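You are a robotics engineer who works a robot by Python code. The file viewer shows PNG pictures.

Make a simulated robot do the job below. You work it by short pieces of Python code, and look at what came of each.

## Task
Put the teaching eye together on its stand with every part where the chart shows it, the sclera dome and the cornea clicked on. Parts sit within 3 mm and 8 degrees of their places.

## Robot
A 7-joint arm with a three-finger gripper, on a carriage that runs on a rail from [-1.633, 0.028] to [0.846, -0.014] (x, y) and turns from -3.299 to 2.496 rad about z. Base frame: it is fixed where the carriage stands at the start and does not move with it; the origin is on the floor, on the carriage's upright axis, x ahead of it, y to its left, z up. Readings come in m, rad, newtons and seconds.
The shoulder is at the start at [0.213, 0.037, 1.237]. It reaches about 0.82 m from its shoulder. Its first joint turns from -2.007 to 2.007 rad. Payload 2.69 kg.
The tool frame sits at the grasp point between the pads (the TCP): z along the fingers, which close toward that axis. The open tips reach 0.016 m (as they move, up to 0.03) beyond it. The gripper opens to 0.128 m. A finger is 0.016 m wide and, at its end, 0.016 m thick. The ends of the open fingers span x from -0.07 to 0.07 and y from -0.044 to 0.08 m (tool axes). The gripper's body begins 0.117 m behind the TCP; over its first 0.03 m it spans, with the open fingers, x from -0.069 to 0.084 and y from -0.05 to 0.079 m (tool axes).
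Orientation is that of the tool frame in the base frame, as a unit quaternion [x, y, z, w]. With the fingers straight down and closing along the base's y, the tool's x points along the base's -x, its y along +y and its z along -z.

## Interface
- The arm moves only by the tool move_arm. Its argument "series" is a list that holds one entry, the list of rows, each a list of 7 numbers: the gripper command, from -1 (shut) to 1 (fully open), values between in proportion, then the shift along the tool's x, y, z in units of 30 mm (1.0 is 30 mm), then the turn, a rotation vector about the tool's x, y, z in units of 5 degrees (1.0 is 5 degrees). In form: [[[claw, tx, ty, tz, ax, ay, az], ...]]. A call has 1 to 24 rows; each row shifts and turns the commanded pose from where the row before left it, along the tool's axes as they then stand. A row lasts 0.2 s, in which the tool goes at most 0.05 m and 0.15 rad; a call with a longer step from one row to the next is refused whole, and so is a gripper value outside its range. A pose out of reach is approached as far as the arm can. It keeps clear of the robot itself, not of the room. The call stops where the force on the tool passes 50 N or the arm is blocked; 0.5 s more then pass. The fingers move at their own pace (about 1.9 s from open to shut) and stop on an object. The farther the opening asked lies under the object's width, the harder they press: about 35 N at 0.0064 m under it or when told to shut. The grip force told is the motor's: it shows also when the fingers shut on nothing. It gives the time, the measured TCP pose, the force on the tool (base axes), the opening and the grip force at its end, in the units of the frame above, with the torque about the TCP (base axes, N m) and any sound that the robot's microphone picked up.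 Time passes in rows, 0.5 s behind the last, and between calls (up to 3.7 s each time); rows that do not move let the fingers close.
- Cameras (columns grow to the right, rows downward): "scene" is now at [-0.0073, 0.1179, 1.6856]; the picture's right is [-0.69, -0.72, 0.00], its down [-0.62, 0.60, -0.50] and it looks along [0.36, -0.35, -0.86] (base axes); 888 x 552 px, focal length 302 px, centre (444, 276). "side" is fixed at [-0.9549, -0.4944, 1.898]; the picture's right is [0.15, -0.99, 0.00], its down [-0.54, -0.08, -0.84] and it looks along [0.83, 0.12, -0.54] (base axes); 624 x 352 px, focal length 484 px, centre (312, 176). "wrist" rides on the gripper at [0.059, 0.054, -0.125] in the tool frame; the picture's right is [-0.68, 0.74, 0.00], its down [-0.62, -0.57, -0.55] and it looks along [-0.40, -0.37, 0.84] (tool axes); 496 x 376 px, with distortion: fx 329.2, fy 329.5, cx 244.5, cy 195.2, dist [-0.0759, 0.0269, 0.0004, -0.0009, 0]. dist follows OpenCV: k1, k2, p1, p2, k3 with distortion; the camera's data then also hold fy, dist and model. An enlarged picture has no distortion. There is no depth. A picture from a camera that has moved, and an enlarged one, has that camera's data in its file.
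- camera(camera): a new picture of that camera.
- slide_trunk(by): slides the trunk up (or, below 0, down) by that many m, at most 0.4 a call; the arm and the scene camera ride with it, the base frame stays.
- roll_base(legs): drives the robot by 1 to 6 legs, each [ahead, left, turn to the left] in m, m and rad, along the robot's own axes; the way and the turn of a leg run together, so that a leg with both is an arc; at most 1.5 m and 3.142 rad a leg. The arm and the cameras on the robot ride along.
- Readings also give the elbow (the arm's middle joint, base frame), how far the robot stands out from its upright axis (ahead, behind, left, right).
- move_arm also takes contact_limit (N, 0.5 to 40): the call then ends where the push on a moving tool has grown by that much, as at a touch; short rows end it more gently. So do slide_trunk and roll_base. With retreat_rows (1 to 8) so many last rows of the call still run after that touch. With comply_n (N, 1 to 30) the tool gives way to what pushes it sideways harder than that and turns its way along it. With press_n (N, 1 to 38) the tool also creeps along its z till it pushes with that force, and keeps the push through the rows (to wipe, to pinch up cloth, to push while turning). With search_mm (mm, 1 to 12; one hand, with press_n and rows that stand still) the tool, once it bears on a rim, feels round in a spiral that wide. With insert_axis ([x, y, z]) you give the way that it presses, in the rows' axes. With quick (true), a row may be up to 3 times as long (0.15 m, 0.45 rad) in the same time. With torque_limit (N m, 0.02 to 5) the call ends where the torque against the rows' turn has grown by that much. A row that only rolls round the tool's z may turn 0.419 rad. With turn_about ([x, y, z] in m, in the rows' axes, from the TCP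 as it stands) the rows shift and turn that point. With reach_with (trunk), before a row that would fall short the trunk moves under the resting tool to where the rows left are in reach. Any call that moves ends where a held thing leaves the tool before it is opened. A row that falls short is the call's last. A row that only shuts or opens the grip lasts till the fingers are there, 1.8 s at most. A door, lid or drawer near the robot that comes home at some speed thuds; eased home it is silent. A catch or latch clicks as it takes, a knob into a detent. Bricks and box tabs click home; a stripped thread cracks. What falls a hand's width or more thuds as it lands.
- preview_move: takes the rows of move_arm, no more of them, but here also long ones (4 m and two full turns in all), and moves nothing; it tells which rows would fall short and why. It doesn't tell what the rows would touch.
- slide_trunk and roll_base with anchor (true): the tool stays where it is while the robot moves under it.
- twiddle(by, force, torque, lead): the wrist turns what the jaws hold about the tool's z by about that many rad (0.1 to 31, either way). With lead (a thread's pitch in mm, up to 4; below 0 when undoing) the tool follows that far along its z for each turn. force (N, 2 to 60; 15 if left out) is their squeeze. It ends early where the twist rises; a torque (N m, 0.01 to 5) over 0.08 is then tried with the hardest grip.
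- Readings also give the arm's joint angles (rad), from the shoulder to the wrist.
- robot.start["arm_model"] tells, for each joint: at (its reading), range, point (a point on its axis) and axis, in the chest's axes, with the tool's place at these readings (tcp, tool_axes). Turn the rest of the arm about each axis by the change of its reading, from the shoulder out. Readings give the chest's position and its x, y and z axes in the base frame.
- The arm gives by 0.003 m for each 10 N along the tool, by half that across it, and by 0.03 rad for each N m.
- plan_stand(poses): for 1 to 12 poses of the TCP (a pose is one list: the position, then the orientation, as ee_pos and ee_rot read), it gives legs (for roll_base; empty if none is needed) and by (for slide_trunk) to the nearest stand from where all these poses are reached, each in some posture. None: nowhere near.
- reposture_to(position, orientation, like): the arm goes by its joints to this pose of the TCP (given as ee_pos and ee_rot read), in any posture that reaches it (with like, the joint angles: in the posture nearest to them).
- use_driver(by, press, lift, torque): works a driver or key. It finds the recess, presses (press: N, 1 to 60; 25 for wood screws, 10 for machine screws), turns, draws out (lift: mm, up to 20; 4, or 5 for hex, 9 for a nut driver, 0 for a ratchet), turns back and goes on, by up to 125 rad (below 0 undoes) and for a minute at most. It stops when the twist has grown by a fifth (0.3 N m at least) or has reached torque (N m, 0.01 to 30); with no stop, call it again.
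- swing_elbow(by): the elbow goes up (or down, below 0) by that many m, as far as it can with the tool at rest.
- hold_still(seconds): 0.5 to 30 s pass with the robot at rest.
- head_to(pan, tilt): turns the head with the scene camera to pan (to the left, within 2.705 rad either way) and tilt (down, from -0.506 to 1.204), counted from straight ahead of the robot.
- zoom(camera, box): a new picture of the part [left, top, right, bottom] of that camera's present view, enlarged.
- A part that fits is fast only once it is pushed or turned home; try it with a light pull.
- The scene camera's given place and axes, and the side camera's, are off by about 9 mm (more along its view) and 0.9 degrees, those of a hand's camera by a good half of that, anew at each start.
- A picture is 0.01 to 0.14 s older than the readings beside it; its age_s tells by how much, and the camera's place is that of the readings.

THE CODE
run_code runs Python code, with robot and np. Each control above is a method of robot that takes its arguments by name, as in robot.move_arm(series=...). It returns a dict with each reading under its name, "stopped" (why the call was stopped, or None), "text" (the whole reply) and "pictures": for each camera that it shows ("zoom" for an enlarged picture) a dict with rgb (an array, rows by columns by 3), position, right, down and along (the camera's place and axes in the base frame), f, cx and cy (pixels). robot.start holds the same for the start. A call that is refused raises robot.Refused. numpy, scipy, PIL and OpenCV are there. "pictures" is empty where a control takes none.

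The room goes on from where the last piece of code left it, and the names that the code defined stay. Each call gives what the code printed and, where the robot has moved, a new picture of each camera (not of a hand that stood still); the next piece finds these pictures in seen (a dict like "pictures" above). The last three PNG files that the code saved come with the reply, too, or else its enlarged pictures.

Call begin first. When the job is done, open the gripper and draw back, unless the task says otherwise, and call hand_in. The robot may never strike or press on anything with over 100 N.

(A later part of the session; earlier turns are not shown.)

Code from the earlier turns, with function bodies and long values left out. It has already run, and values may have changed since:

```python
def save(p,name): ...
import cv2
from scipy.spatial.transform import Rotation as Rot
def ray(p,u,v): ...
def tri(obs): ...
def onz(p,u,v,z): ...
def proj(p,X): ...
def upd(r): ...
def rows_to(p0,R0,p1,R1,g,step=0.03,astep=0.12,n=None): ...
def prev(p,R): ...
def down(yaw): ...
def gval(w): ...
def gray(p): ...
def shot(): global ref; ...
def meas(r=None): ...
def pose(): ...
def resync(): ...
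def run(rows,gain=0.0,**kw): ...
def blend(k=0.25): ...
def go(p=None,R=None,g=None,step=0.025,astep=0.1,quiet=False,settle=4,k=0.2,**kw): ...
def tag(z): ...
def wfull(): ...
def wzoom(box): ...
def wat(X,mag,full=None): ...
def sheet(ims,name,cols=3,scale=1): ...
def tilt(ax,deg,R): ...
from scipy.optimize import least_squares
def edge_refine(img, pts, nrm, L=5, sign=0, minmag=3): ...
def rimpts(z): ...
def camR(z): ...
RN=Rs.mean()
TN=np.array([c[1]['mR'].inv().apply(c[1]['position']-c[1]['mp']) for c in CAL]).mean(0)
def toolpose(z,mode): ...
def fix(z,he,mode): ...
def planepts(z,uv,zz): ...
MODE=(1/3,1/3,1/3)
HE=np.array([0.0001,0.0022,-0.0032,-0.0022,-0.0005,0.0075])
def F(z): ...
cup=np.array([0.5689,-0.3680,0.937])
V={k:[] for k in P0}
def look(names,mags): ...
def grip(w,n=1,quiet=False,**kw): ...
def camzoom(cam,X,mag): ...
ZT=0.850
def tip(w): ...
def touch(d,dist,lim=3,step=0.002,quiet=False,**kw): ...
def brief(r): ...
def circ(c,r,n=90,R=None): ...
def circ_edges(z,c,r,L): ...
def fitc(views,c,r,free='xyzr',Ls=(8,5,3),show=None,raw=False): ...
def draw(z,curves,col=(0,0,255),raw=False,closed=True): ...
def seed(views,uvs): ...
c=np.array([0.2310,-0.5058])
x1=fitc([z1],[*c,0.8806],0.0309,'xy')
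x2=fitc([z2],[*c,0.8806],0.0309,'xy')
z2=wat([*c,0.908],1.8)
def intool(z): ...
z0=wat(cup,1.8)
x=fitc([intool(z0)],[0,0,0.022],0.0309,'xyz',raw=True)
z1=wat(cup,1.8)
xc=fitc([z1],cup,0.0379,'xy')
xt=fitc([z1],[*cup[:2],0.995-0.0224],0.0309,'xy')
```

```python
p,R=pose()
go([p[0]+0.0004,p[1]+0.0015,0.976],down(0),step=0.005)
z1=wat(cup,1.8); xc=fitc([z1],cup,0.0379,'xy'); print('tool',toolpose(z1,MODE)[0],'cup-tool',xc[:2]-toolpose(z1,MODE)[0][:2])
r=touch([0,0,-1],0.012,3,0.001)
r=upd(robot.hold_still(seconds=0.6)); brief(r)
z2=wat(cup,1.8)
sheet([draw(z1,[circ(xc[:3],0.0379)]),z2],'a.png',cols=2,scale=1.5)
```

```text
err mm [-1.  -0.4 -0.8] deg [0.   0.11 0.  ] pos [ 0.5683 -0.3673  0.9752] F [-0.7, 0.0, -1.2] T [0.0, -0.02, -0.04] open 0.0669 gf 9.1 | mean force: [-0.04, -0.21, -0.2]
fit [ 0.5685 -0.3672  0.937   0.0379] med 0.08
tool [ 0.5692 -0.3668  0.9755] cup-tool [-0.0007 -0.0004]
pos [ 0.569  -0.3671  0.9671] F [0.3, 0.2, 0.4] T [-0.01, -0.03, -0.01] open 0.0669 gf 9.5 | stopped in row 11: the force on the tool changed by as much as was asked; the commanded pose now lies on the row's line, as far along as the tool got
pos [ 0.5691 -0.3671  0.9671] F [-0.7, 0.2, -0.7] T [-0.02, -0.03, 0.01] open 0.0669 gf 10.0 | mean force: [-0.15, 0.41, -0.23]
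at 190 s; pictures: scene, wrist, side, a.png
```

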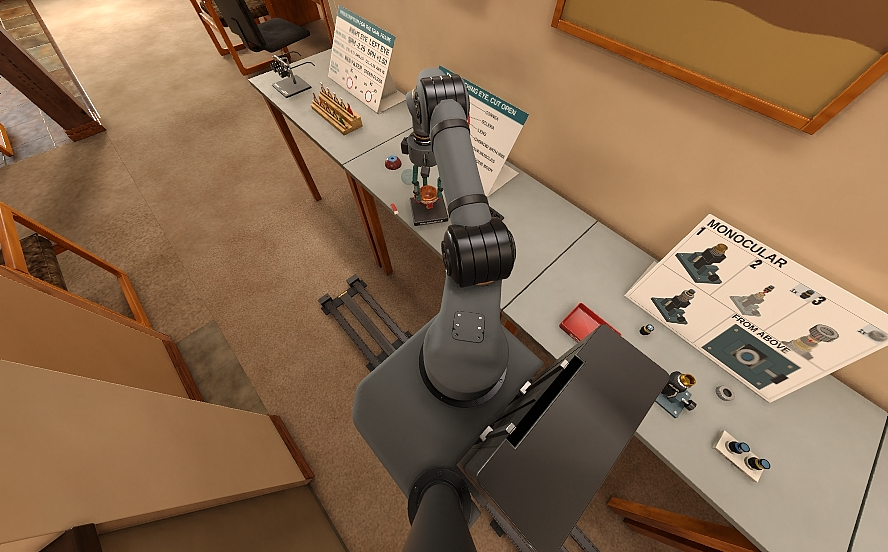

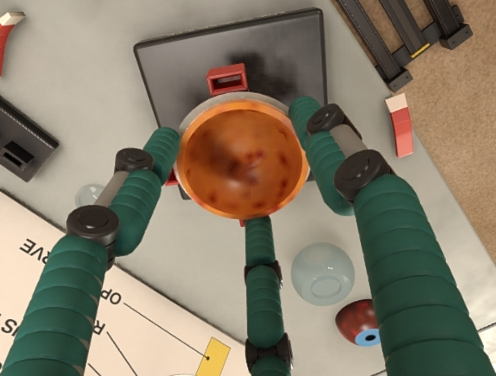

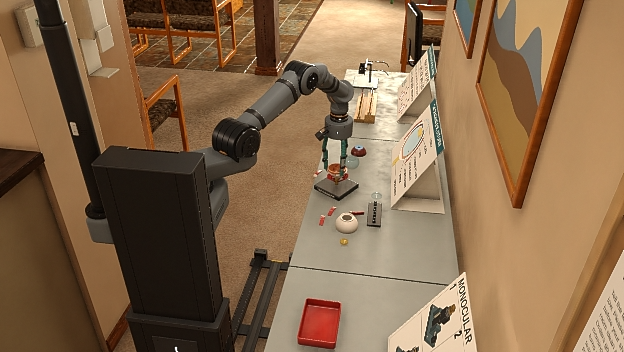

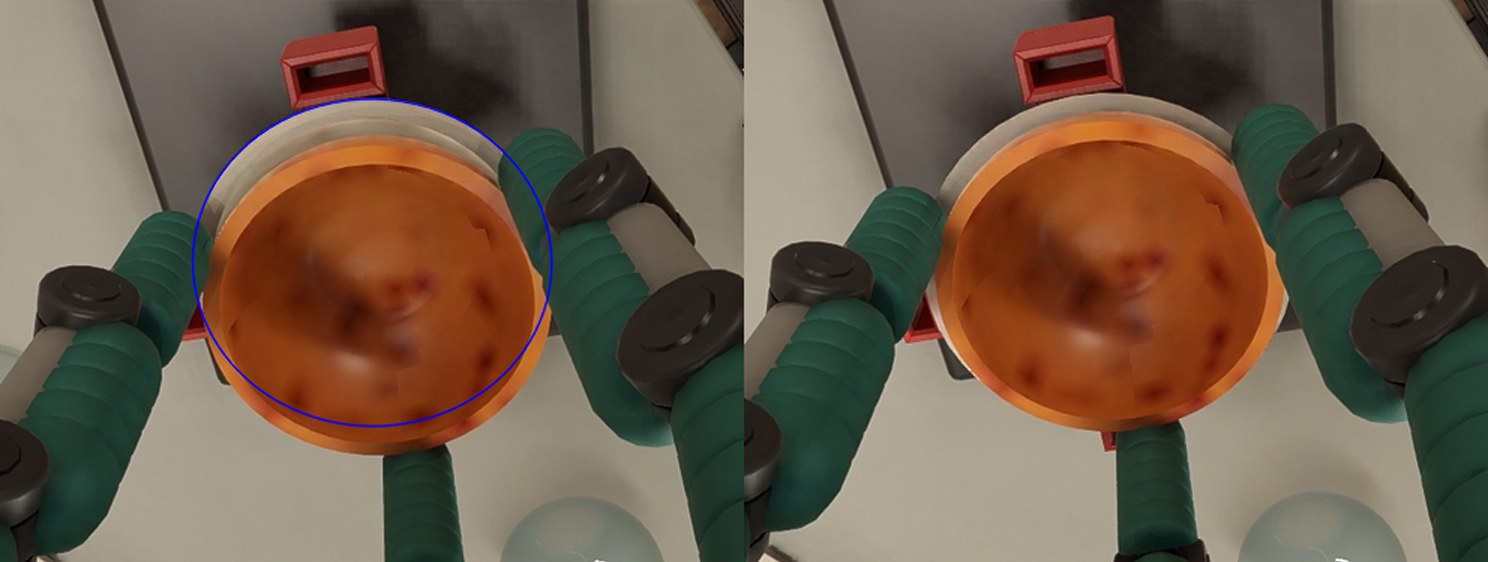

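```python
grip(0.085,3)
p,R=pose()
go([p[0],p[1],1.03],down(0),step=0.01)
z1=wat(cup,2.2); x=fitc([z1],[*cup[:2],0.945],0.0309,'xy'); xc=fitc([z1],cup,0.0379,'xy')
ims=[draw(z1,[circ(x[:3],0.0309),circ(xc[:3],0.0379)])]
grip(0.128,2,quiet=True)
for p,yaw in [([0.72,-0.41,1.02],0),([0.74,-0.41,1.02],-90),([0.76,-0.41,1.02],-160)]:
    t=prev(p,down(yaw)); print(t)
    if 'every row' not in t: continue
    go(p,down(yaw))
    ims+=look(['vit','cho'],[3,3])
sheet(ims,'a.png',cols=4)
print(robot.plan_stand(poses=[[0.854,-0.434,0.88,0,1,0,0],[0.569,-0.368,0.97,0,1,0,0],[0.854,-0.434,1.03,0,1,0,0]])['text'])
```

```text
pos [ 0.569  -0.3671  0.9671] F [-0.1, 0.4, 0.8] T [-0.01, 0.03, 0.01] open 0.0852 gf 0.0 | mean force: [0.02, 0.0, 0.06]
err mm [-1.3 -0.1  0.9] deg [0.   0.11 0.  ] pos [ 0.5678 -0.3671  1.0309] F [0.7, 0.3, 0.2] T [-0.01, 0.01, 0.03] open 0.0852 gf 0.1 | mean force: [-0.25, 0.03, 0.24]
fit [ 0.5682 -0.367   0.945   0.0309] med 0.25
fit [ 0.5688 -0.3681  0.937   0.0379] med 0.16
would fall short: row 2, 3, 4 (row 2: the arm is stretched; short by 0.021 m and 0.0 rad; no clear posture reaches the last pose from here; it does with the tool turned by [0.0, -0.524, 0.0] rad about the base axes; with reach_with the robot looks for a place from which the rows are in reach)
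would fall short: row 4, 5, 6, 7, 8, 9, 10, 11 (row 4: the arm is stretched; short by 0.007 m and 0.052 rad; no clear posture reaches the last pose from here; it does with the tool turned by [-0.367, -0.367, 0.0] rad about the base axes; with reach_with the robot looks for a place from which the rows are in reach)
would fall short: row 6, 7, 8, 9, 10, 11, 12, 13, 14, 15, 17, 19 (row 6: the arm is stretched; short by 0.004 m and 0.035 rad; no clear posture reaches the last pose from here; with reach_with the robot looks for a place from which the rows are in reach)
legs: [[0.3915, -0.0067, 0.0]]
by: 0.0
at 196 s; pictures: scene, wrist, side, a.png
```

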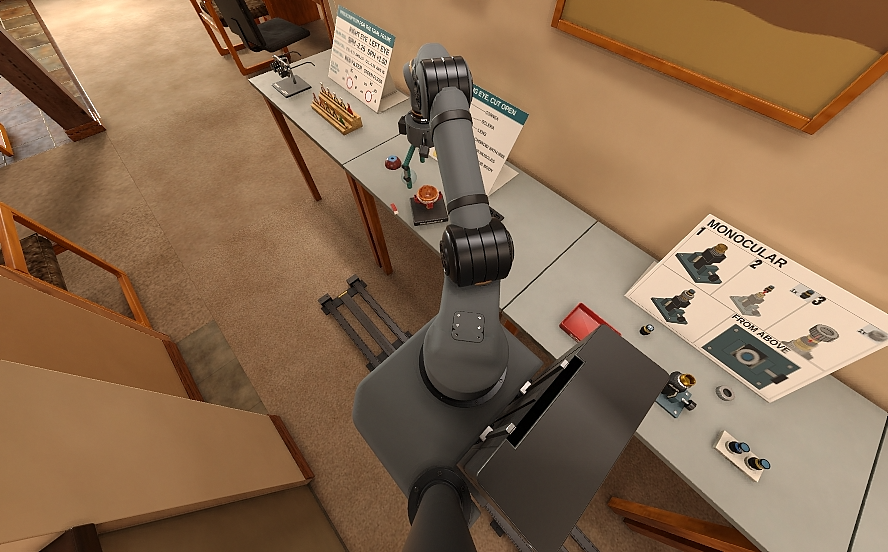

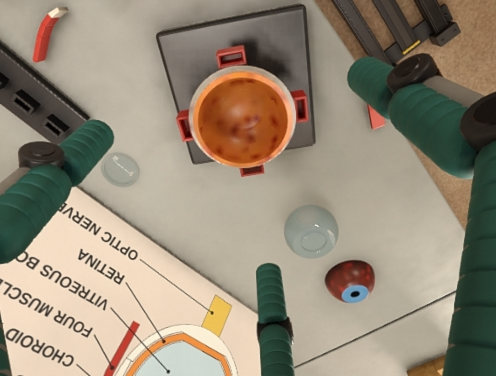

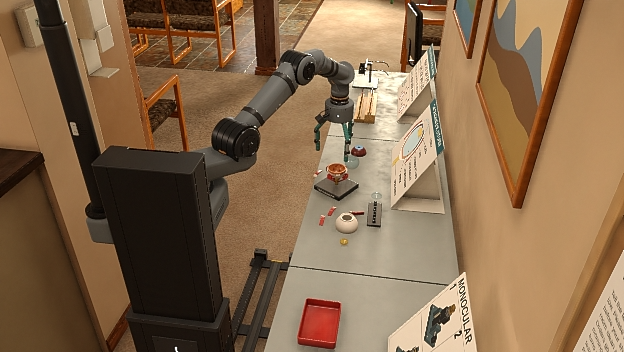

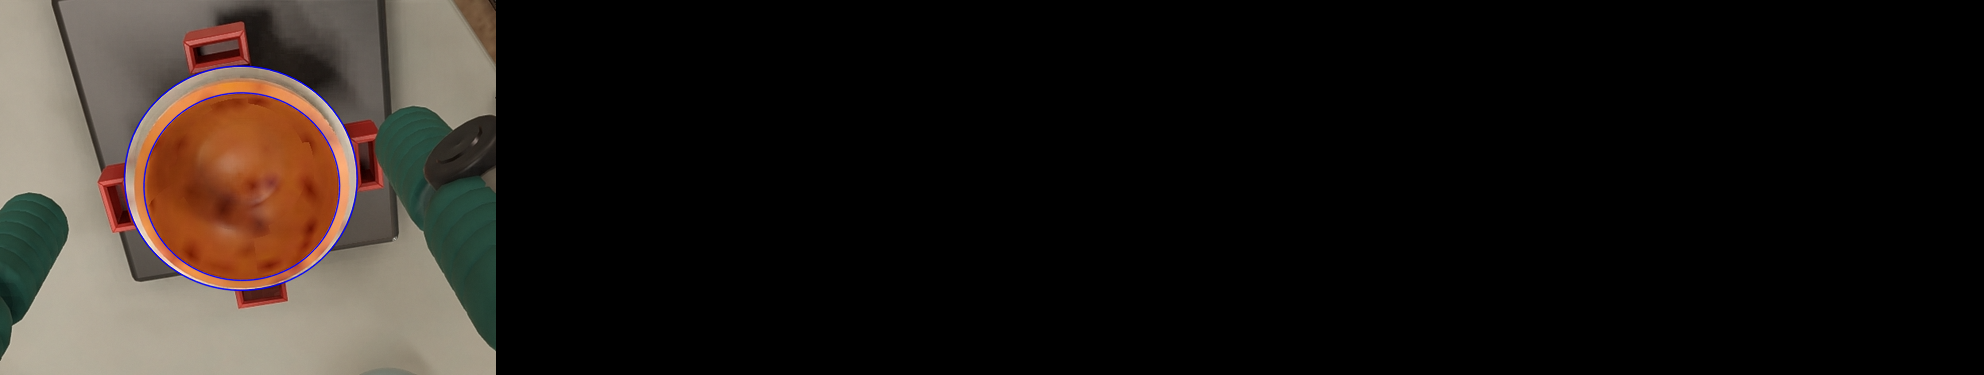

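```python
print(robot.plan_stand(poses=[[0.854,-0.434,0.88,0,1,0,0],[0.569,-0.368,0.97,0,1,0,0],[0.854,-0.434,1.03,0,1,0,0],[0.26,-0.426,0.88,0,1,0,0],[0.26,-0.426,1.03,0,1,0,0]])['text'])
go([0.57,-0.36,1.06],down(0),quiet=True)
r=upd(robot.roll_base(legs=[[0.39,-0.0067,0]],anchor=True)); print(r['text'])
r=upd(robot.hold_still(seconds=1)); resync(); brief(r)
z1=wat(cup,2.2); xc=fitc([z1],cup,0.0379,'xy',Ls=(20,10,5,3))
save(dict(rgb=draw(z1,[circ(xc[:3],0.0379)])),'a.png')
```

```text
legs: [[0.3915, -0.0067, 0.0]]
by: 0.0
time_s: 205.0
ee_pos: [0.5567, -0.3566, 1.06]
ee_rot: [-0.002, 1.0, 0.0, -0.001]
ft_force: [-0.4, -0.8, -0.8]
wrist_torque: [-0.01, 0.0, 0.03]
opening: 0.1275
gripper_force: 0.1
joint angles: [1.62, -0.621, 0.236, 2.461, -0.133, 0.518, -1.127]
elbow: [0.4842, -0.2501, 1.5364]
trunk travel left (down, up): [-0.882, 0.108]
robot x, y, heading: [0.3756, -0.009, 0.01]
stands out: [0.683, 2.222, 0.231, 0.408]
chest position: [0.3761, -0.0053, 1.2645]
chest axes: [[1.0, 0.0062, -0.0004], [-0.0062, 1.0, 0.0], [0.0004, 0.0, 1.0]]
head pan, tilt: [-0.766, 1.045]
pos [ 0.5563 -0.3567  1.0601] F [1.0, -0.2, 0.3] T [-0.01, -0.01, -0.03] open 0.1275 gf 0.1 | mean force: [0.02, 0.13, -0.12]
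fit [ 0.5678 -0.367   0.937   0.0379] med 0.08
at 206 s; pictures: scene, wrist, side, a.png
```

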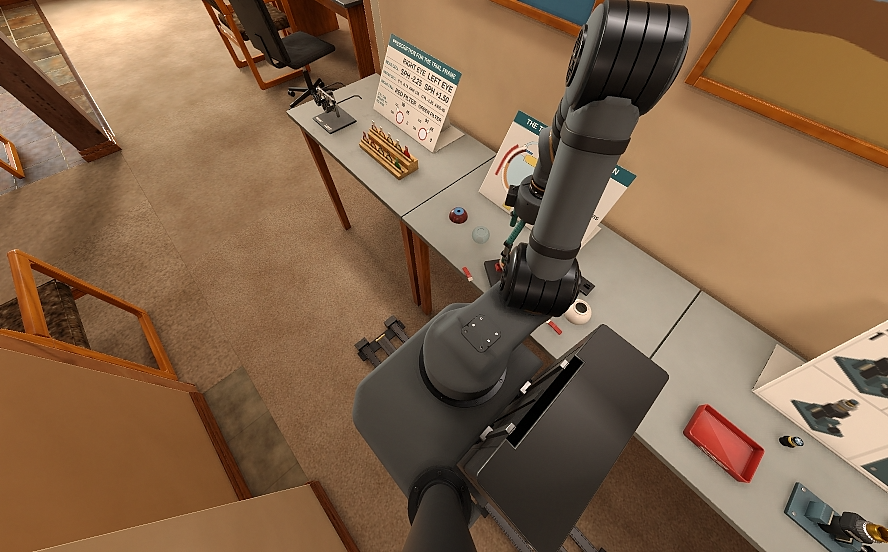

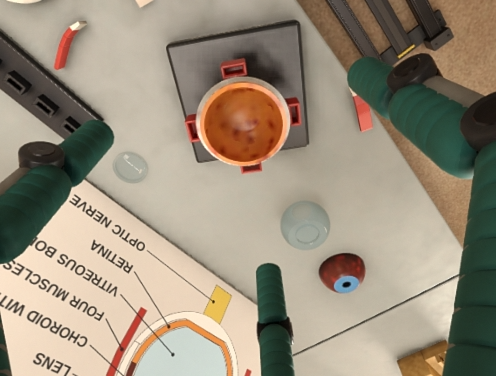

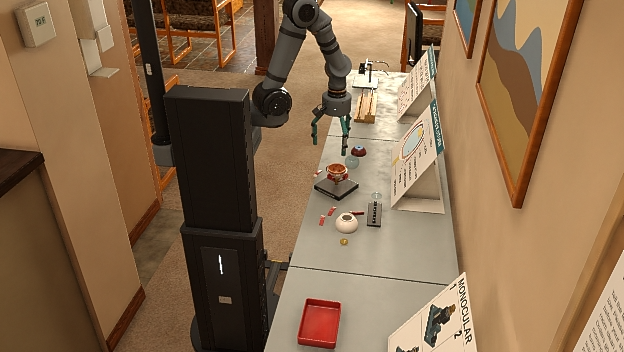

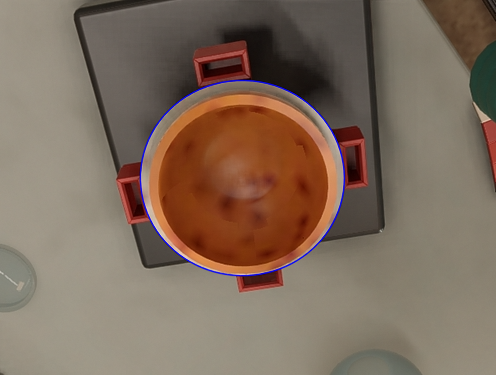

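```python
ims=[]
for p,yaw in [([0.78,-0.42,1.01],-180),([0.79,-0.42,1.01],-110),([0.76,-0.41,1.01],0)]:
    t=prev(p,down(yaw)) if abs(yaw)<170 else 'every row'
    if yaw==-180: 
        go([0.68,-0.39,1.05],down(-90),quiet=True); t=prev(p,down(yaw))
    print(t)
    if 'every row' not in t: continue
    go(p,down(yaw))
    ims+=look(['vit','cho'],[2.8,2.8])
sheet(ims,'a.png',cols=2); print(len(V['vit']),len(V['cho']))
```

```text
every row is in reach
err mm [0.4 0.  1.1] deg [0.23 0.11 0.23] pos [ 0.7804 -0.42    1.0111] F [0.2, -0.3, -0.2] T [0.04, 0.0, 0.0] open 0.1275 gf 0.0 | mean force: [0.2, -0.46, -0.25]
every row is in reach
err mm [ 1.  -0.5  2.9] deg [ 0.03  0.16 -0.04] pos [ 0.791  -0.4205  1.0129] F [0.0, 0.0, -1.0] T [0.0, 0.01, -0.03] open 0.1275 gf 0.1 | mean force: [-0.23, -0.06, 0.25]
every row is in reach
err mm [-0.7  0.   1. ] deg [-0.23  0.11 -0.11] pos [ 0.7593 -0.41    1.011 ] F [0.8, -0.8, -0.1] T [-0.02, 0.0, 0.01] open 0.1275 gf 0.0 | mean force: [-0.12, 0.19, 0.1]
3 2
at 223 s; pictures: scene, wrist, side, a.png
```

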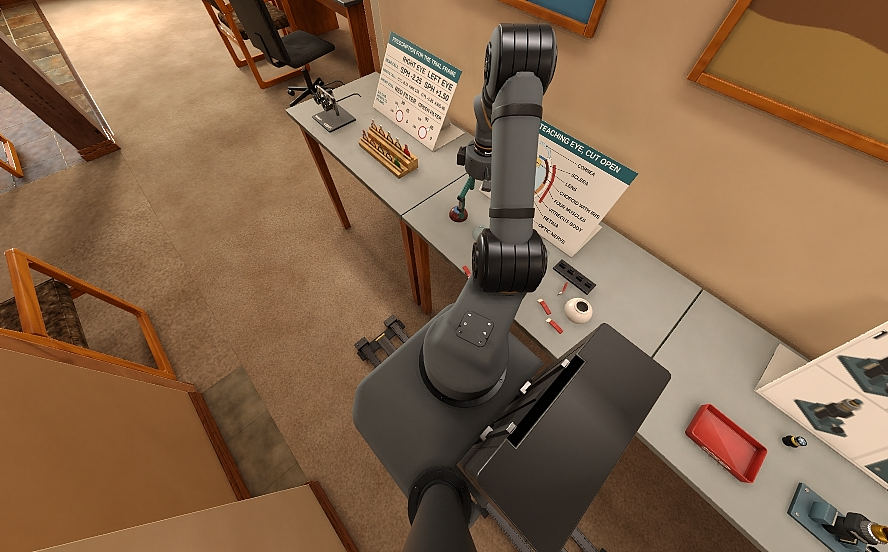

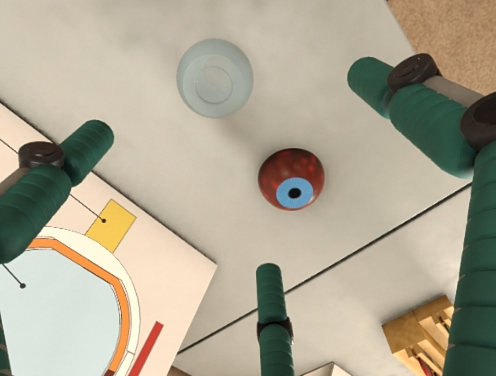

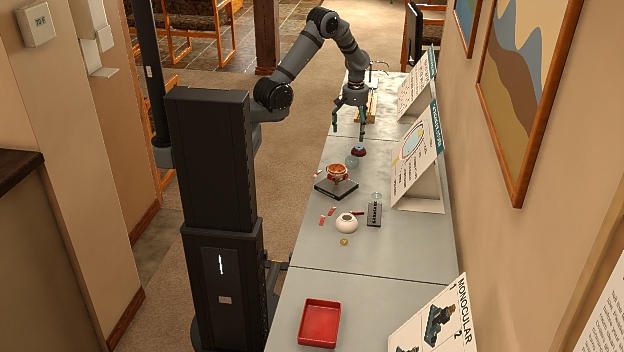

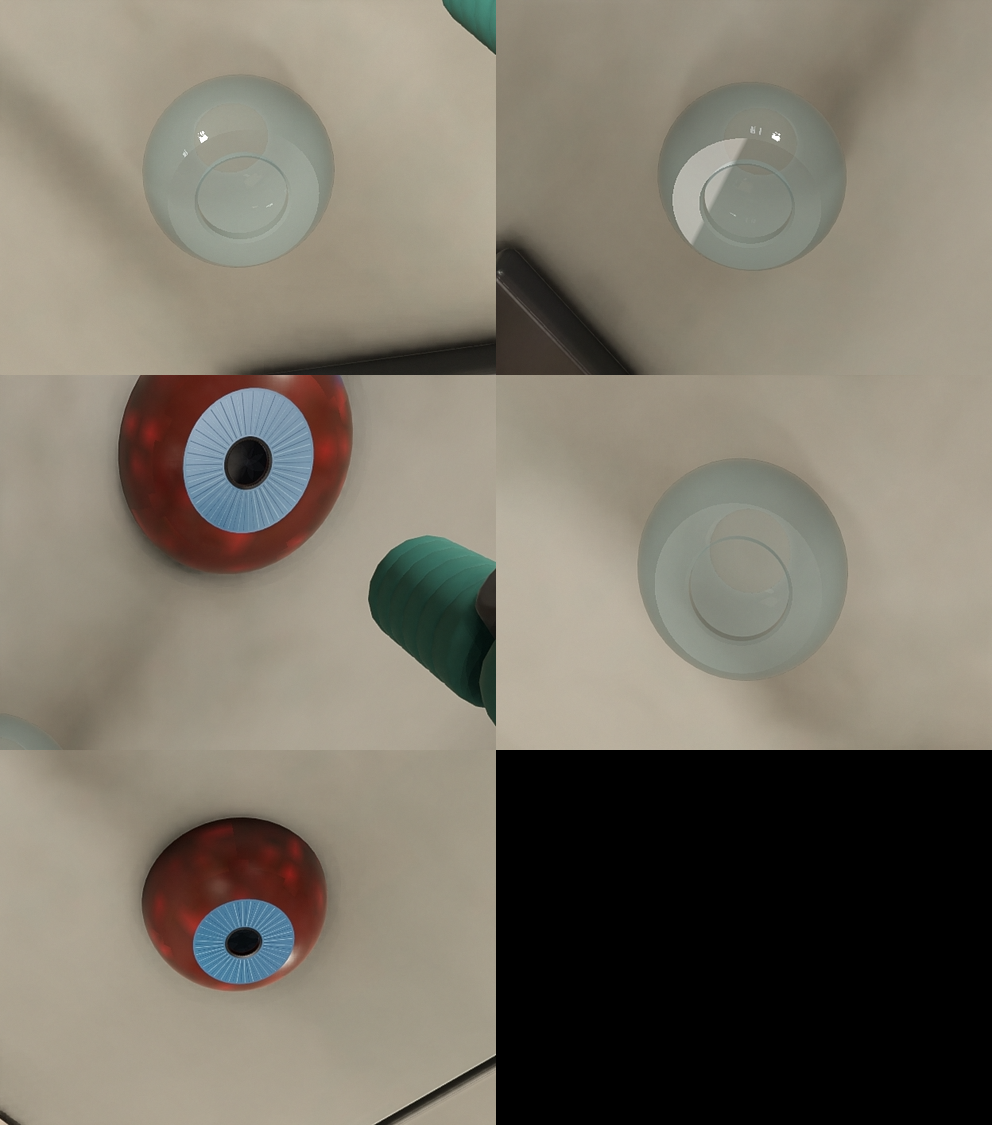

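```python
def sil(z,c,r,n=90):
    d=c-z['position'];D=np.linalg.norm(d);d=d/D
    Rr=Rot.align_vectors([d],[[0,0,1]])[0]
    return circ(c-d*r*r/D,r*np.sqrt(1-r*r/D/D),n,Rr)
def curve_edges(z,P3,L):
    P=proj(z,P3); T=np.roll(P,-1,0)-np.roll(P,1,0); N=np.stack([T[:,1],-T[:,0]],1); N/=np.linalg.norm(N,axis=1)[:,None]
    o,ok=edge_refine(z['rgb'],P,N,L,0,2.0); return o[ok]
def rays(z,uv):
    d=np.outer((uv[:,0]-z['cx'])/z['f'],z['right'])+np.outer((uv[:,1]-z['cy'])/z['f'],z['down'])+z['along']; return d/np.linalg.norm(d,axis=1)[:,None]
def fits(views,c,r,free='xyzr',Ls=(10,5,3),raw=False):
    vs=[v if raw else F(v) for v in views]; x=np.r_[c,r].astype(float); idx=['xyzr'.index(k) for k in free]
    for L in Ls:
        E=[rays(v,curve_edges(v,sil(v,x[:3],x[3]),L)) for v in vs]
        def res(y):
            q=x.copy();q[idx]=y
            return np.concatenate([(np.linalg.norm(np.cross(e,q[:3]-v['position']),axis=1)-q[3])*1000 for v,e in zip(vs,E)])
        s=least_squares(res,x[idx],loss='cauchy',f_scale=0.4,x_scale=0.001); x[idx]=s.x
    print('sph',x,'med',np.median(np.abs(s.fun)).round(2)); return x
s0=seed(V['vit'],[(238,171),(256,176),(247,194)]); print(s0)
xv=fits(V['vit'],s0[0],0.030)
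s0=seed(V['cho'],[(248,86),(243,191)]); print(s0)
xch=fitc(V['cho'],s0[0],0.0172)
grip(0.082,2,quiet=True)
go([*xv[:2],0.96],down(0))
z1=wat(xv[:3],2.2); x1=fits([z1],xv[:3],xv[3],'xy')
c=(x1[:2]+xv[:2])/2
go([*c,0.9075],down(0),step=0.01)
z2=wat(xv[:3],1.8); x2=fits([intool(z2)],[0,0,0.030],xv[3],'xyz',raw=True)
sheet([draw(v,[sil(F(v),xv[:3],xv[3])]) for v in V['vit']]+[draw(V['cho'][1],[circ(xch[:3],xch[3]),circ(np.r_[xch[:2],ZT],0.0339)]),draw(z1,[sil(F(z1),x1[:3],x1[3])]),draw(intool(z2),[sil(intool(z2),x2[:3],x2[3])],raw=True)],'a.png')
```

```text
(array([ 0.7313, -0.4141,  0.8741]), [0.0002, 0.0001, 0.0001])
sph [ 0.7321 -0.4143  0.876   0.0301] med 0.09
(array([ 0.8582, -0.4353,  0.8749]), [0.0001, 0.0001])
fit [ 0.8577 -0.4352  0.8763  0.0175] med 0.1
err mm [0.7 0.6 1. ] deg [-0.23  0.11 -0.11] pos [ 0.7328 -0.4137  0.961 ] F [-0.3, 0.7, 0.1] T [-0.01, 0.01, -0.01] open 0.0825 gf 0.1 | mean force: [-0.1, 0.05, -0.2]
sph [ 0.7315 -0.415   0.876   0.0301] med 0.0
err mm [-0.6  1.4  0.7] deg [-0.23  0.11 -0.11] pos [ 0.7312 -0.4133  0.9082] F [0.1, -0.3, -0.5] T [-0.03, -0.02, -0.01] open 0.0825 gf 0.2 | mean force: [-0.21, -0.34, -0.14]
sph [-0.0001 -0.0012  0.0324  0.0301] med 0.07
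at 228 s; pictures: scene, wrist, side, a.png
```

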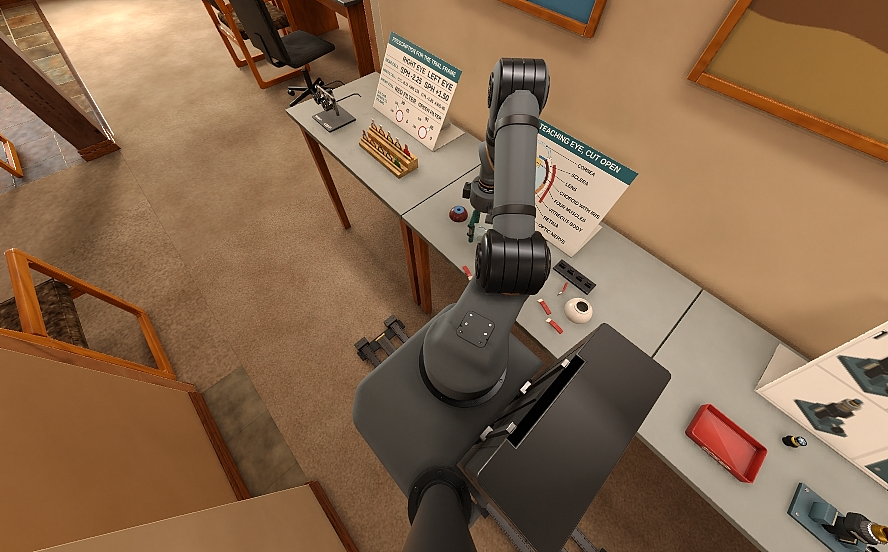

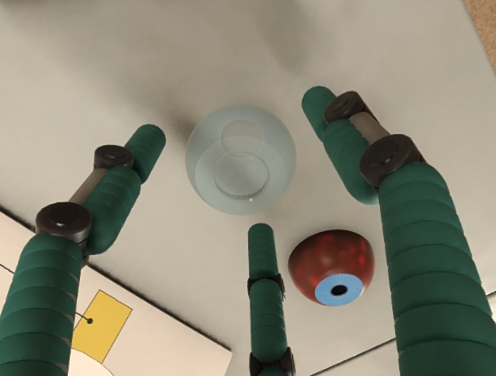

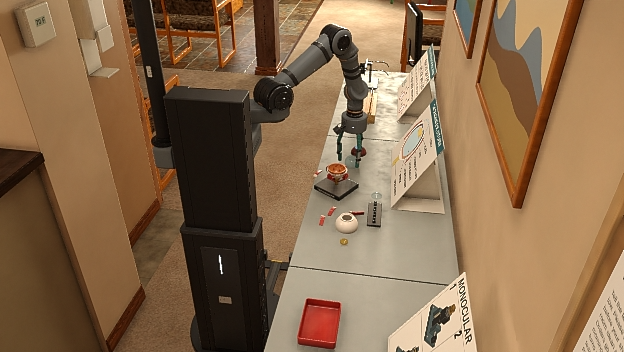

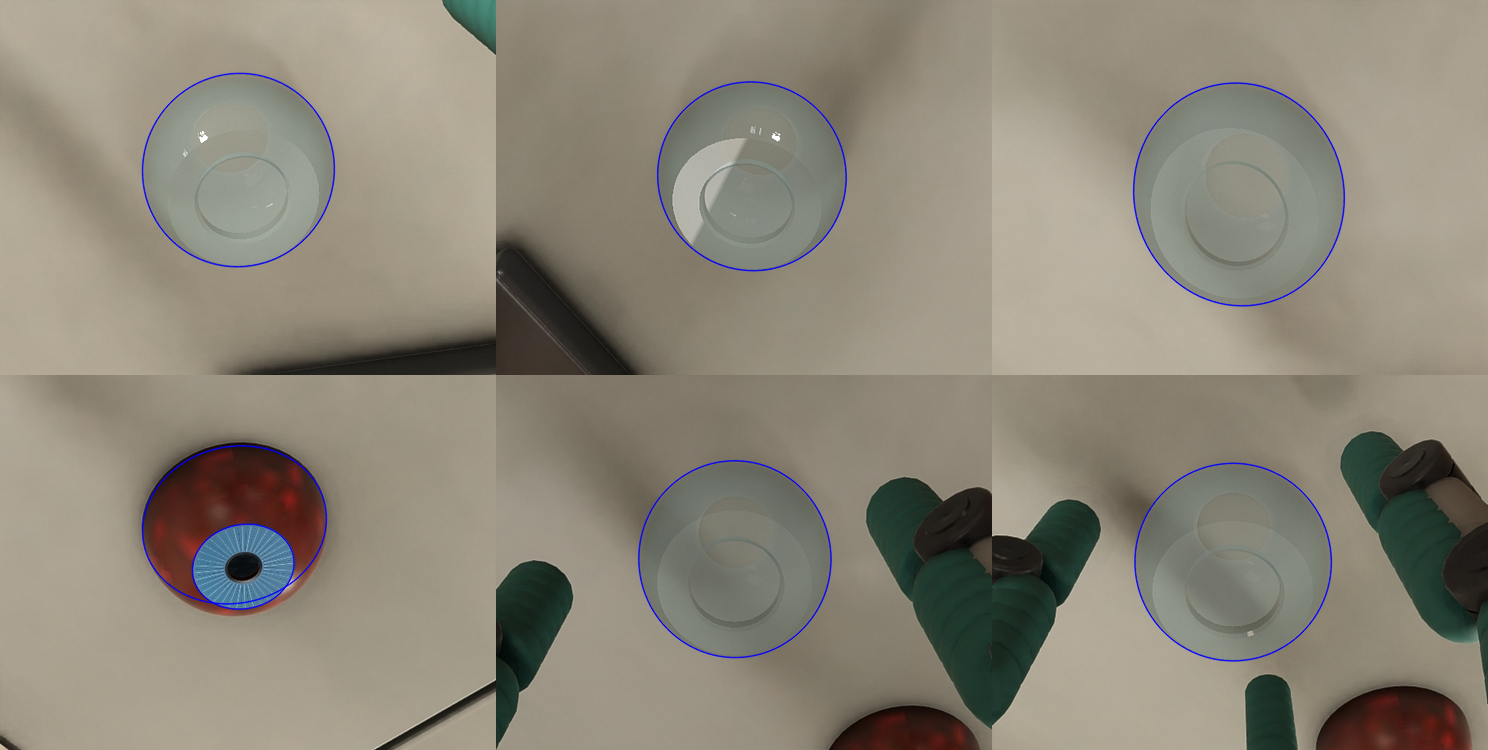

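```python
p,R=pose()
go([p[0],p[1]-0.0008,0.9055],down(0),step=0.005)
grip(0.066,2)
grip(0.0565,3)
z1=wat(xv[:3],1.8); x1=fits([intool(z1)],[0,0,0.030],xv[3],'xyz',raw=True)
p,R=pose()
go([p[0],p[1],0.925],down(0),step=0.005)
z2=wat(xv[:3]+[0,0,0.02],1.8); x2=fits([intool(z2)],[0,0,0.030],xv[3],'xyz',raw=True)
sheet([z1,draw(intool(z2),[sil(intool(z2),x2[:3],x2[3]),circ(x2[:3]-[0,0,0.0187],0.0136),circ(x2[:3]-[0,0,0.0187],0.0232)],raw=True)],'a.png',cols=2,scale=1.5)
```

```text
err mm [1.3 1.  1.3] deg [-0.23  0.11 -0.11] pos [ 0.733  -0.4142  0.9068] F [0.2, 0.8, -0.2] T [0.04, 0.01, 0.01] open 0.0825 gf 0.1 | mean force: [0.15, -0.32, -0.16]
pos [ 0.7329 -0.4143  0.9069] F [0.3, -0.3, 0.0] T [0.0, -0.01, -0.01] open 0.0664 gf 0.0 | mean force: [0.06, -0.23, -0.2]
pos [ 0.7328 -0.4143  0.907 ] F [0.4, -0.6, 0.9] T [0.02, -0.03, -0.02] open 0.0602 gf 15.7 | mean force: [-0.29, -0.13, 0.05]
sph [-0.0001  0.0002  0.0306  0.0301] med 0.08
err mm [-0.7 -0.4 -0.8] deg [ 0.34 -0.11 -0.11] pos [ 0.7313 -0.4154  0.9242] F [0.4, 0.3, -1.2] T [-0.02, -0.01, 0.02] open 0.0602 gf 16.4 | mean force: [-0.22, 0.23, -1.04]
sph [0.0002 0.0006 0.0299 0.0301] med 0.06
at 234 s; pictures: scene, wrist, side, a.png
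```

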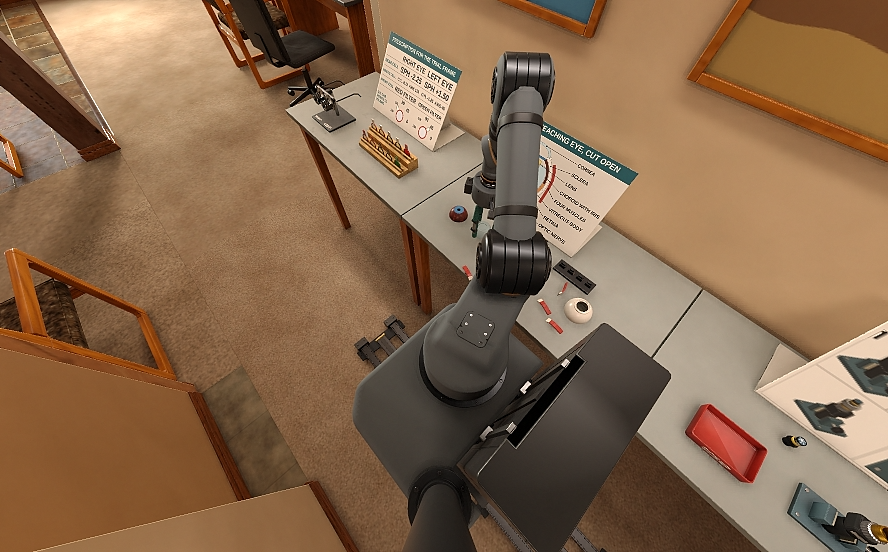

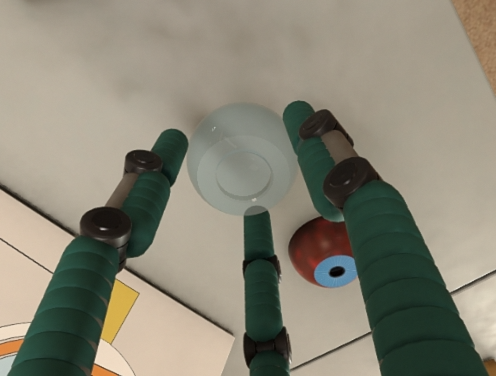

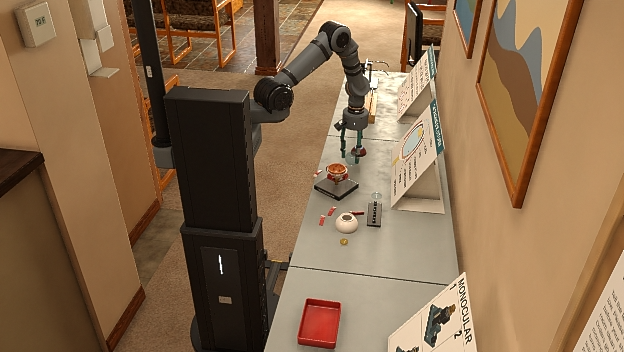

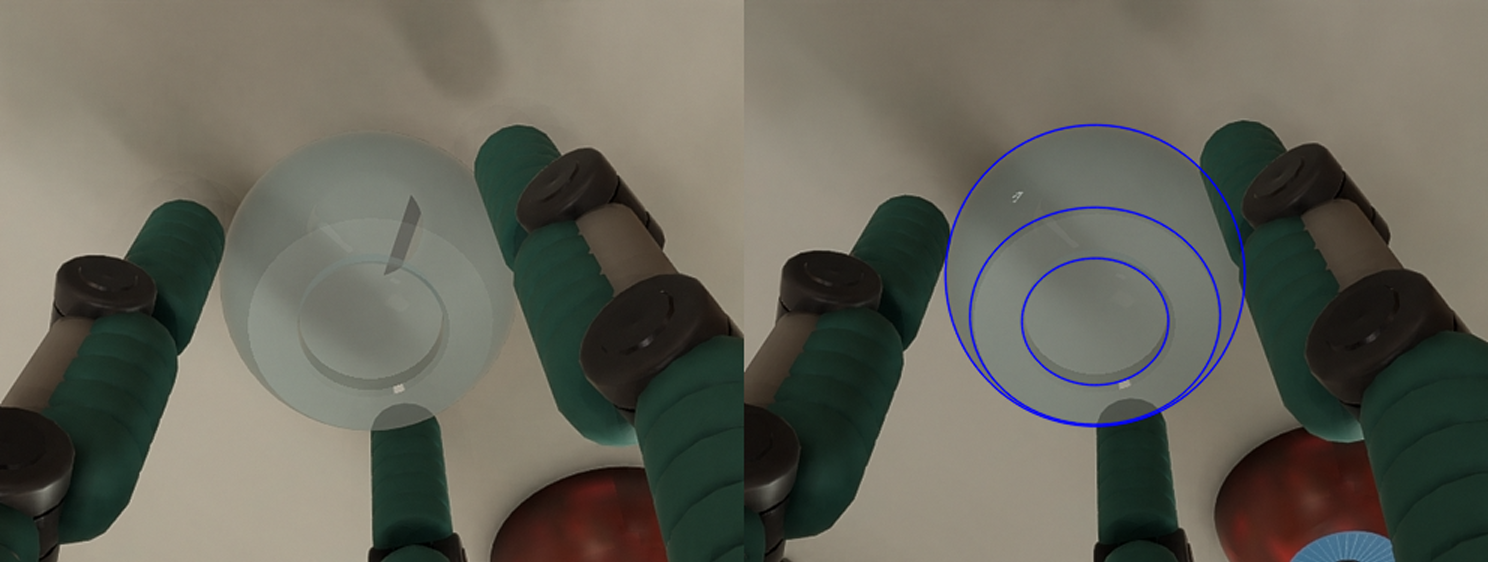

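```python
p,R=pose()
go([p[0],p[1],1.03],down(0),step=0.012,quiet=True)
go([0.5683,-0.3673,1.03],down(0),step=0.015)
def relcup(mag=1.8,Ls=(10,5,3)):
    z=wat(cup,mag); xc=fitc([z],cup,0.0379,'xy',Ls=Ls); tp=toolpose(z,MODE)[0]
    print('tool',tp,'cup-tool mm',((xc[:2]-tp[:2])*1000).round(1)); return z,xc,xc[:2]-tp[:2]
go([0.5683,-0.3673,0.997],down(0),step=0.008)
z1,xc,d=relcup()
x2=fits([intool(z1)],[0,0,0.030],xv[3],'xyz',raw=True)
sheet([draw(z1,[circ(xc[:3],0.0379),circ(xc[:3]+[0,0,0.0085],0.0309)])],'a.png',cols=1,scale=1.8)
```

```text
err mm [-0.3  0.2  1. ] deg [ 0.    0.34 -0.11] pos [ 0.568  -0.3671  1.031 ] F [0.1, -0.1, -1.3] T [0.05, 0.0, -0.03] open 0.0602 gf 16.2 | mean force: [0.0, 0.41, -1.29]
err mm [-1.1  0.  -0.5] deg [-0.34  0.11 -0.11] pos [ 0.5672 -0.3673  0.9965] F [0.1, 0.2, -1.0] T [-0.06, 0.0, -0.01] open 0.0602 gf 16.1 | mean force: [-0.12, -0.34, -1.32]
fit [ 0.5681 -0.3676  0.937   0.0379] med 0.1
tool [ 0.5672 -0.3673  0.9969] cup-tool mm [ 0.9 -0.3]
sph [0.0002 0.0006 0.03   0.0301] med 0.03
at 242 s; pictures: scene, wrist, side, a.png
```

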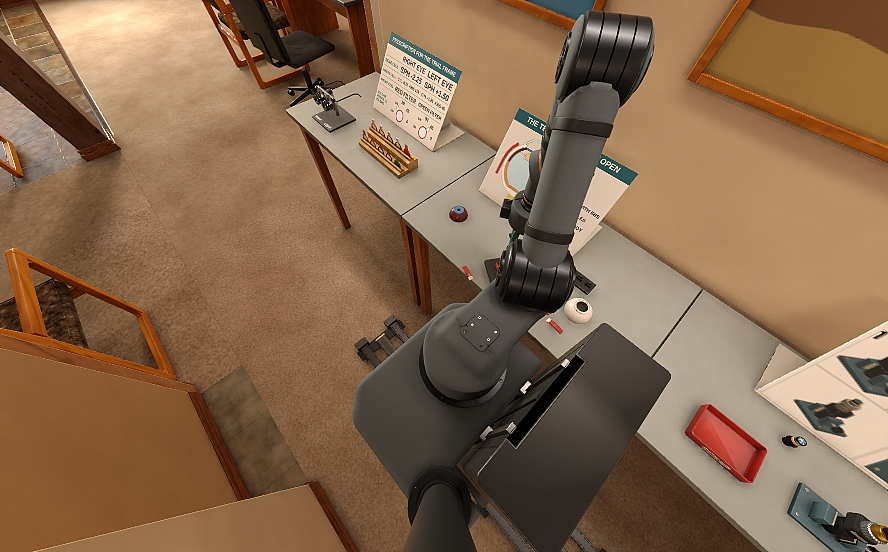

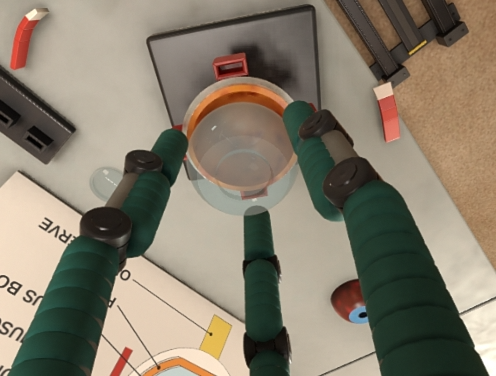

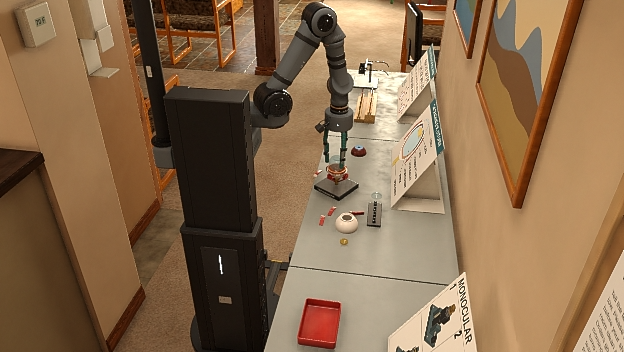

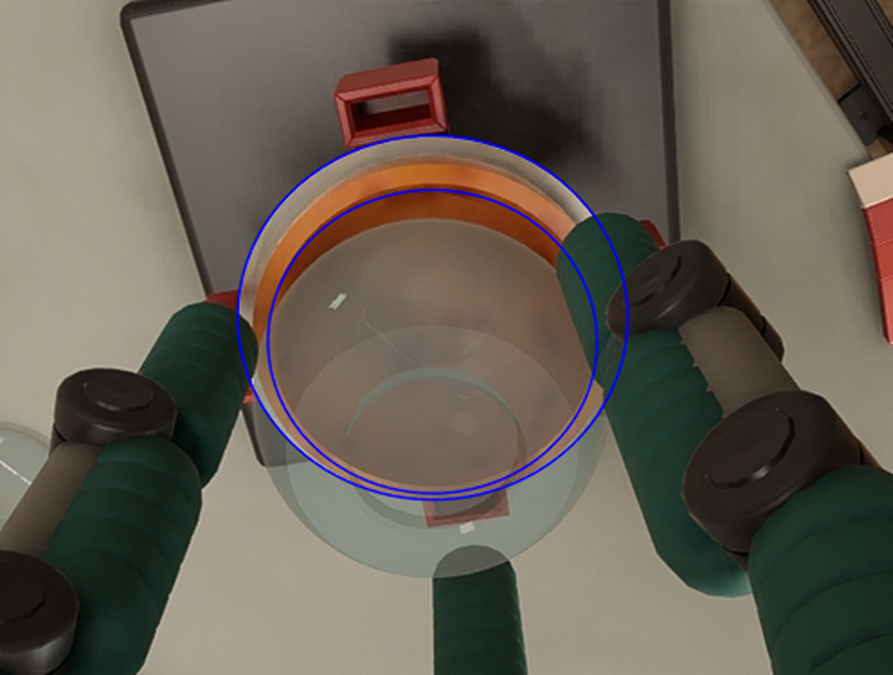

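```python
p,R=pose()
go([p[0]+0.0002,p[1],0.982],down(0),step=0.005)
r=touch([0,0,-1],0.012,3,0.001)
r=upd(robot.hold_still(seconds=0.6)); brief(r)
z1,xc,d=relcup()
if r['ee_pos'][2]<0.9785:
    grip(0.078,3)
    p,R=pose()
    go([p[0],p[1],1.02],down(0),step=0.008)
z2,xc,d=relcup(2.4)
E=xc[:3]+[0,0,0.0085]
sheet([z1,draw(z2,[circ(xc[:3],0.0379),circ(E+[0,0,0.0187],0.0136),circ(E+[0,0,0.0187],0.0232)])],'a.png',cols=2,scale=1.8)
```

```text
err mm [ 1.3 -0.5 -0.3] deg [ 0.23 -0.34 -0.11] pos [ 0.5696 -0.3678  0.9817] F [0.2, -0.6, -1.2] T [-0.01, 0.01, 0.03] open 0.0602 gf 15.7 | mean force: [0.2, -0.05, -1.28]
pos [ 0.569  -0.369   0.9745] F [-0.1, -0.3, -0.3] T [-0.01, 0.04, -0.02] open 0.0596 gf 15.3 | stopped in row 8: the force on the tool changed by as much as was asked; the commanded pose now lies on the row's line, as far along as the tool got
pos [ 0.569  -0.369   0.9745] F [0.1, 0.1, 0.4] T [0.03, 0.02, -0.02] open 0.0596 gf 15.3 | mean force: [0.11, 0.17, 0.24]
fit [ 0.569  -0.3678  0.937   0.0379] med 0.11
tool [ 0.569  -0.3677  0.9744] cup-tool mm [-0.  -0.1]
pos [ 0.569  -0.369   0.9745] F [0.4, 0.0, -0.5] T [0.0, -0.02, 0.02] open 0.078 gf 0.1 | mean force: [0.1, 0.19, 0.13]
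err mm [0.2 0.8 2.1] deg [ 0.23 -0.34 -0.11] pos [ 0.5687 -0.3666  1.0221] F [0.7, 0.0, -0.1] T [-0.01, -0.01, 0.01] open 0.078 gf 0.1 | mean force: [-0.34, 0.05, -0.14]
fit [ 0.5684 -0.368   0.937   0.0379] med 0.12
tool [ 0.5688 -0.3664  1.0216] cup-tool mm [-0.4 -1.6]
at 249 s; pictures: scene, wrist, side, a.png
```

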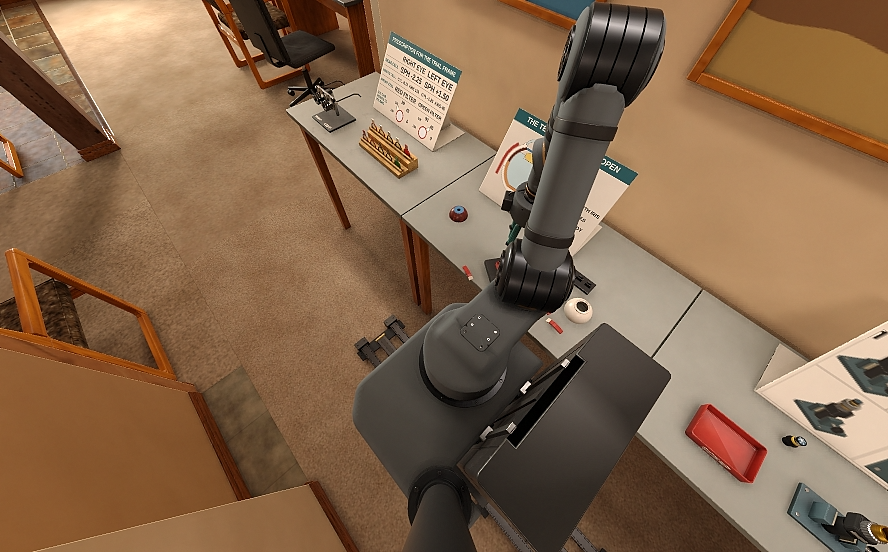

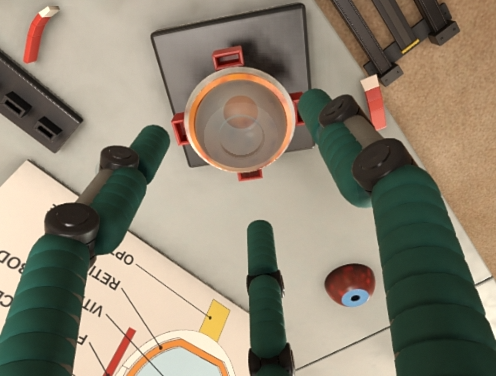

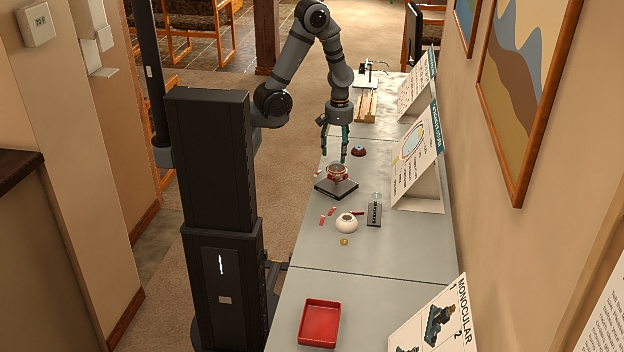

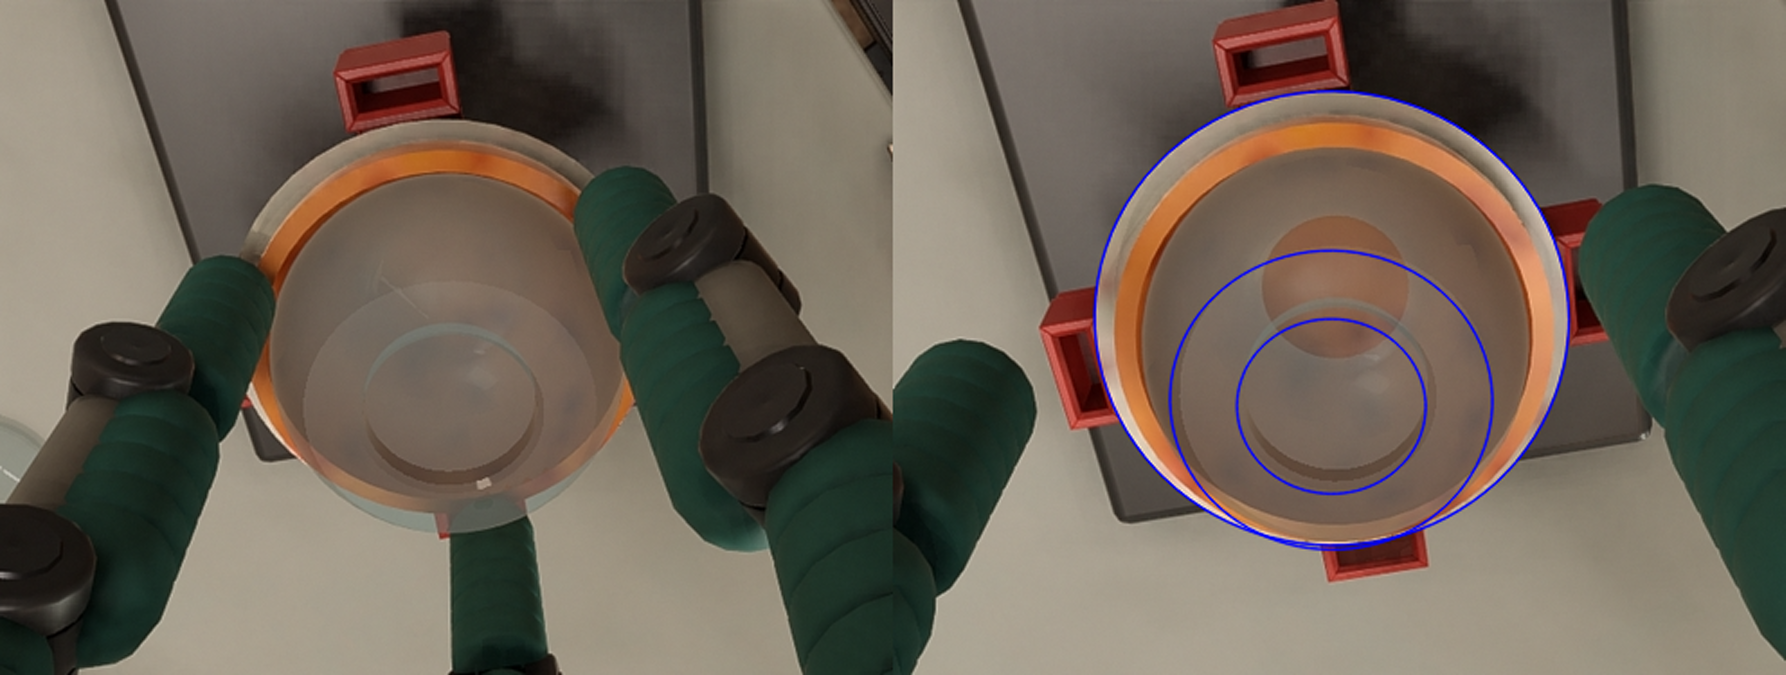

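```python
grip(0.11,2,quiet=True)
VV=[]
for yaw in [0,-70,-140,-200]:
    t=prev([0.5685,-0.3675,1.02],down(yaw))
    if 'every row' not in t: print(yaw,t); continue
    go([0.5685,-0.3675,1.02],down(yaw),quiet=True)
    VV.append(wat(cup+[0,0,0.012],2.5))
def enh(z,lo=None):
    lab=cv2.cvtColor(z['rgb'],cv2.COLOR_RGB2LAB); lab[...,0]=cv2.createCLAHE(4,(4,4)).apply(lab[...,0]); o=dict(z); o['rgb']=cv2.cvtColor(lab,cv2.COLOR_LAB2RGB); return o
xc=fitc(VV,cup,0.0379,'xyz')
xr=fitc(VV,xc[:3]+[0,0,0.008],0.0339,'xyzr',Ls=(4,3,2))
xq=fitc([enh(v) for v in VV],xc[:3]+[-0.0005,0.001,0.026],0.0138,'xyzr',Ls=(6,4,3))
xt=fitc([enh(v) for v in VV],xq[:3],0.0232,'xyzr',Ls=(6,4,3))
sheet([enh(v) for v in VV]+[draw(enh(v),[circ(xr[:3],xr[3]),circ(xq[:3],xq[3]),circ(xt[:3],xt[3])]) for v in VV],'a.png',cols=len(VV))
```

```text
fit [ 0.5689 -0.3681  0.9366  0.0379] med 0.22
fit [ 0.5683 -0.3671  0.9451  0.0342] med 0.12
fit [ 0.5683 -0.3669  0.9619  0.0139] med 0.16
fit [ 0.5683 -0.3669  0.9641  0.0226] med 0.19
at 262 s; pictures: scene, wrist, side, a.png
```

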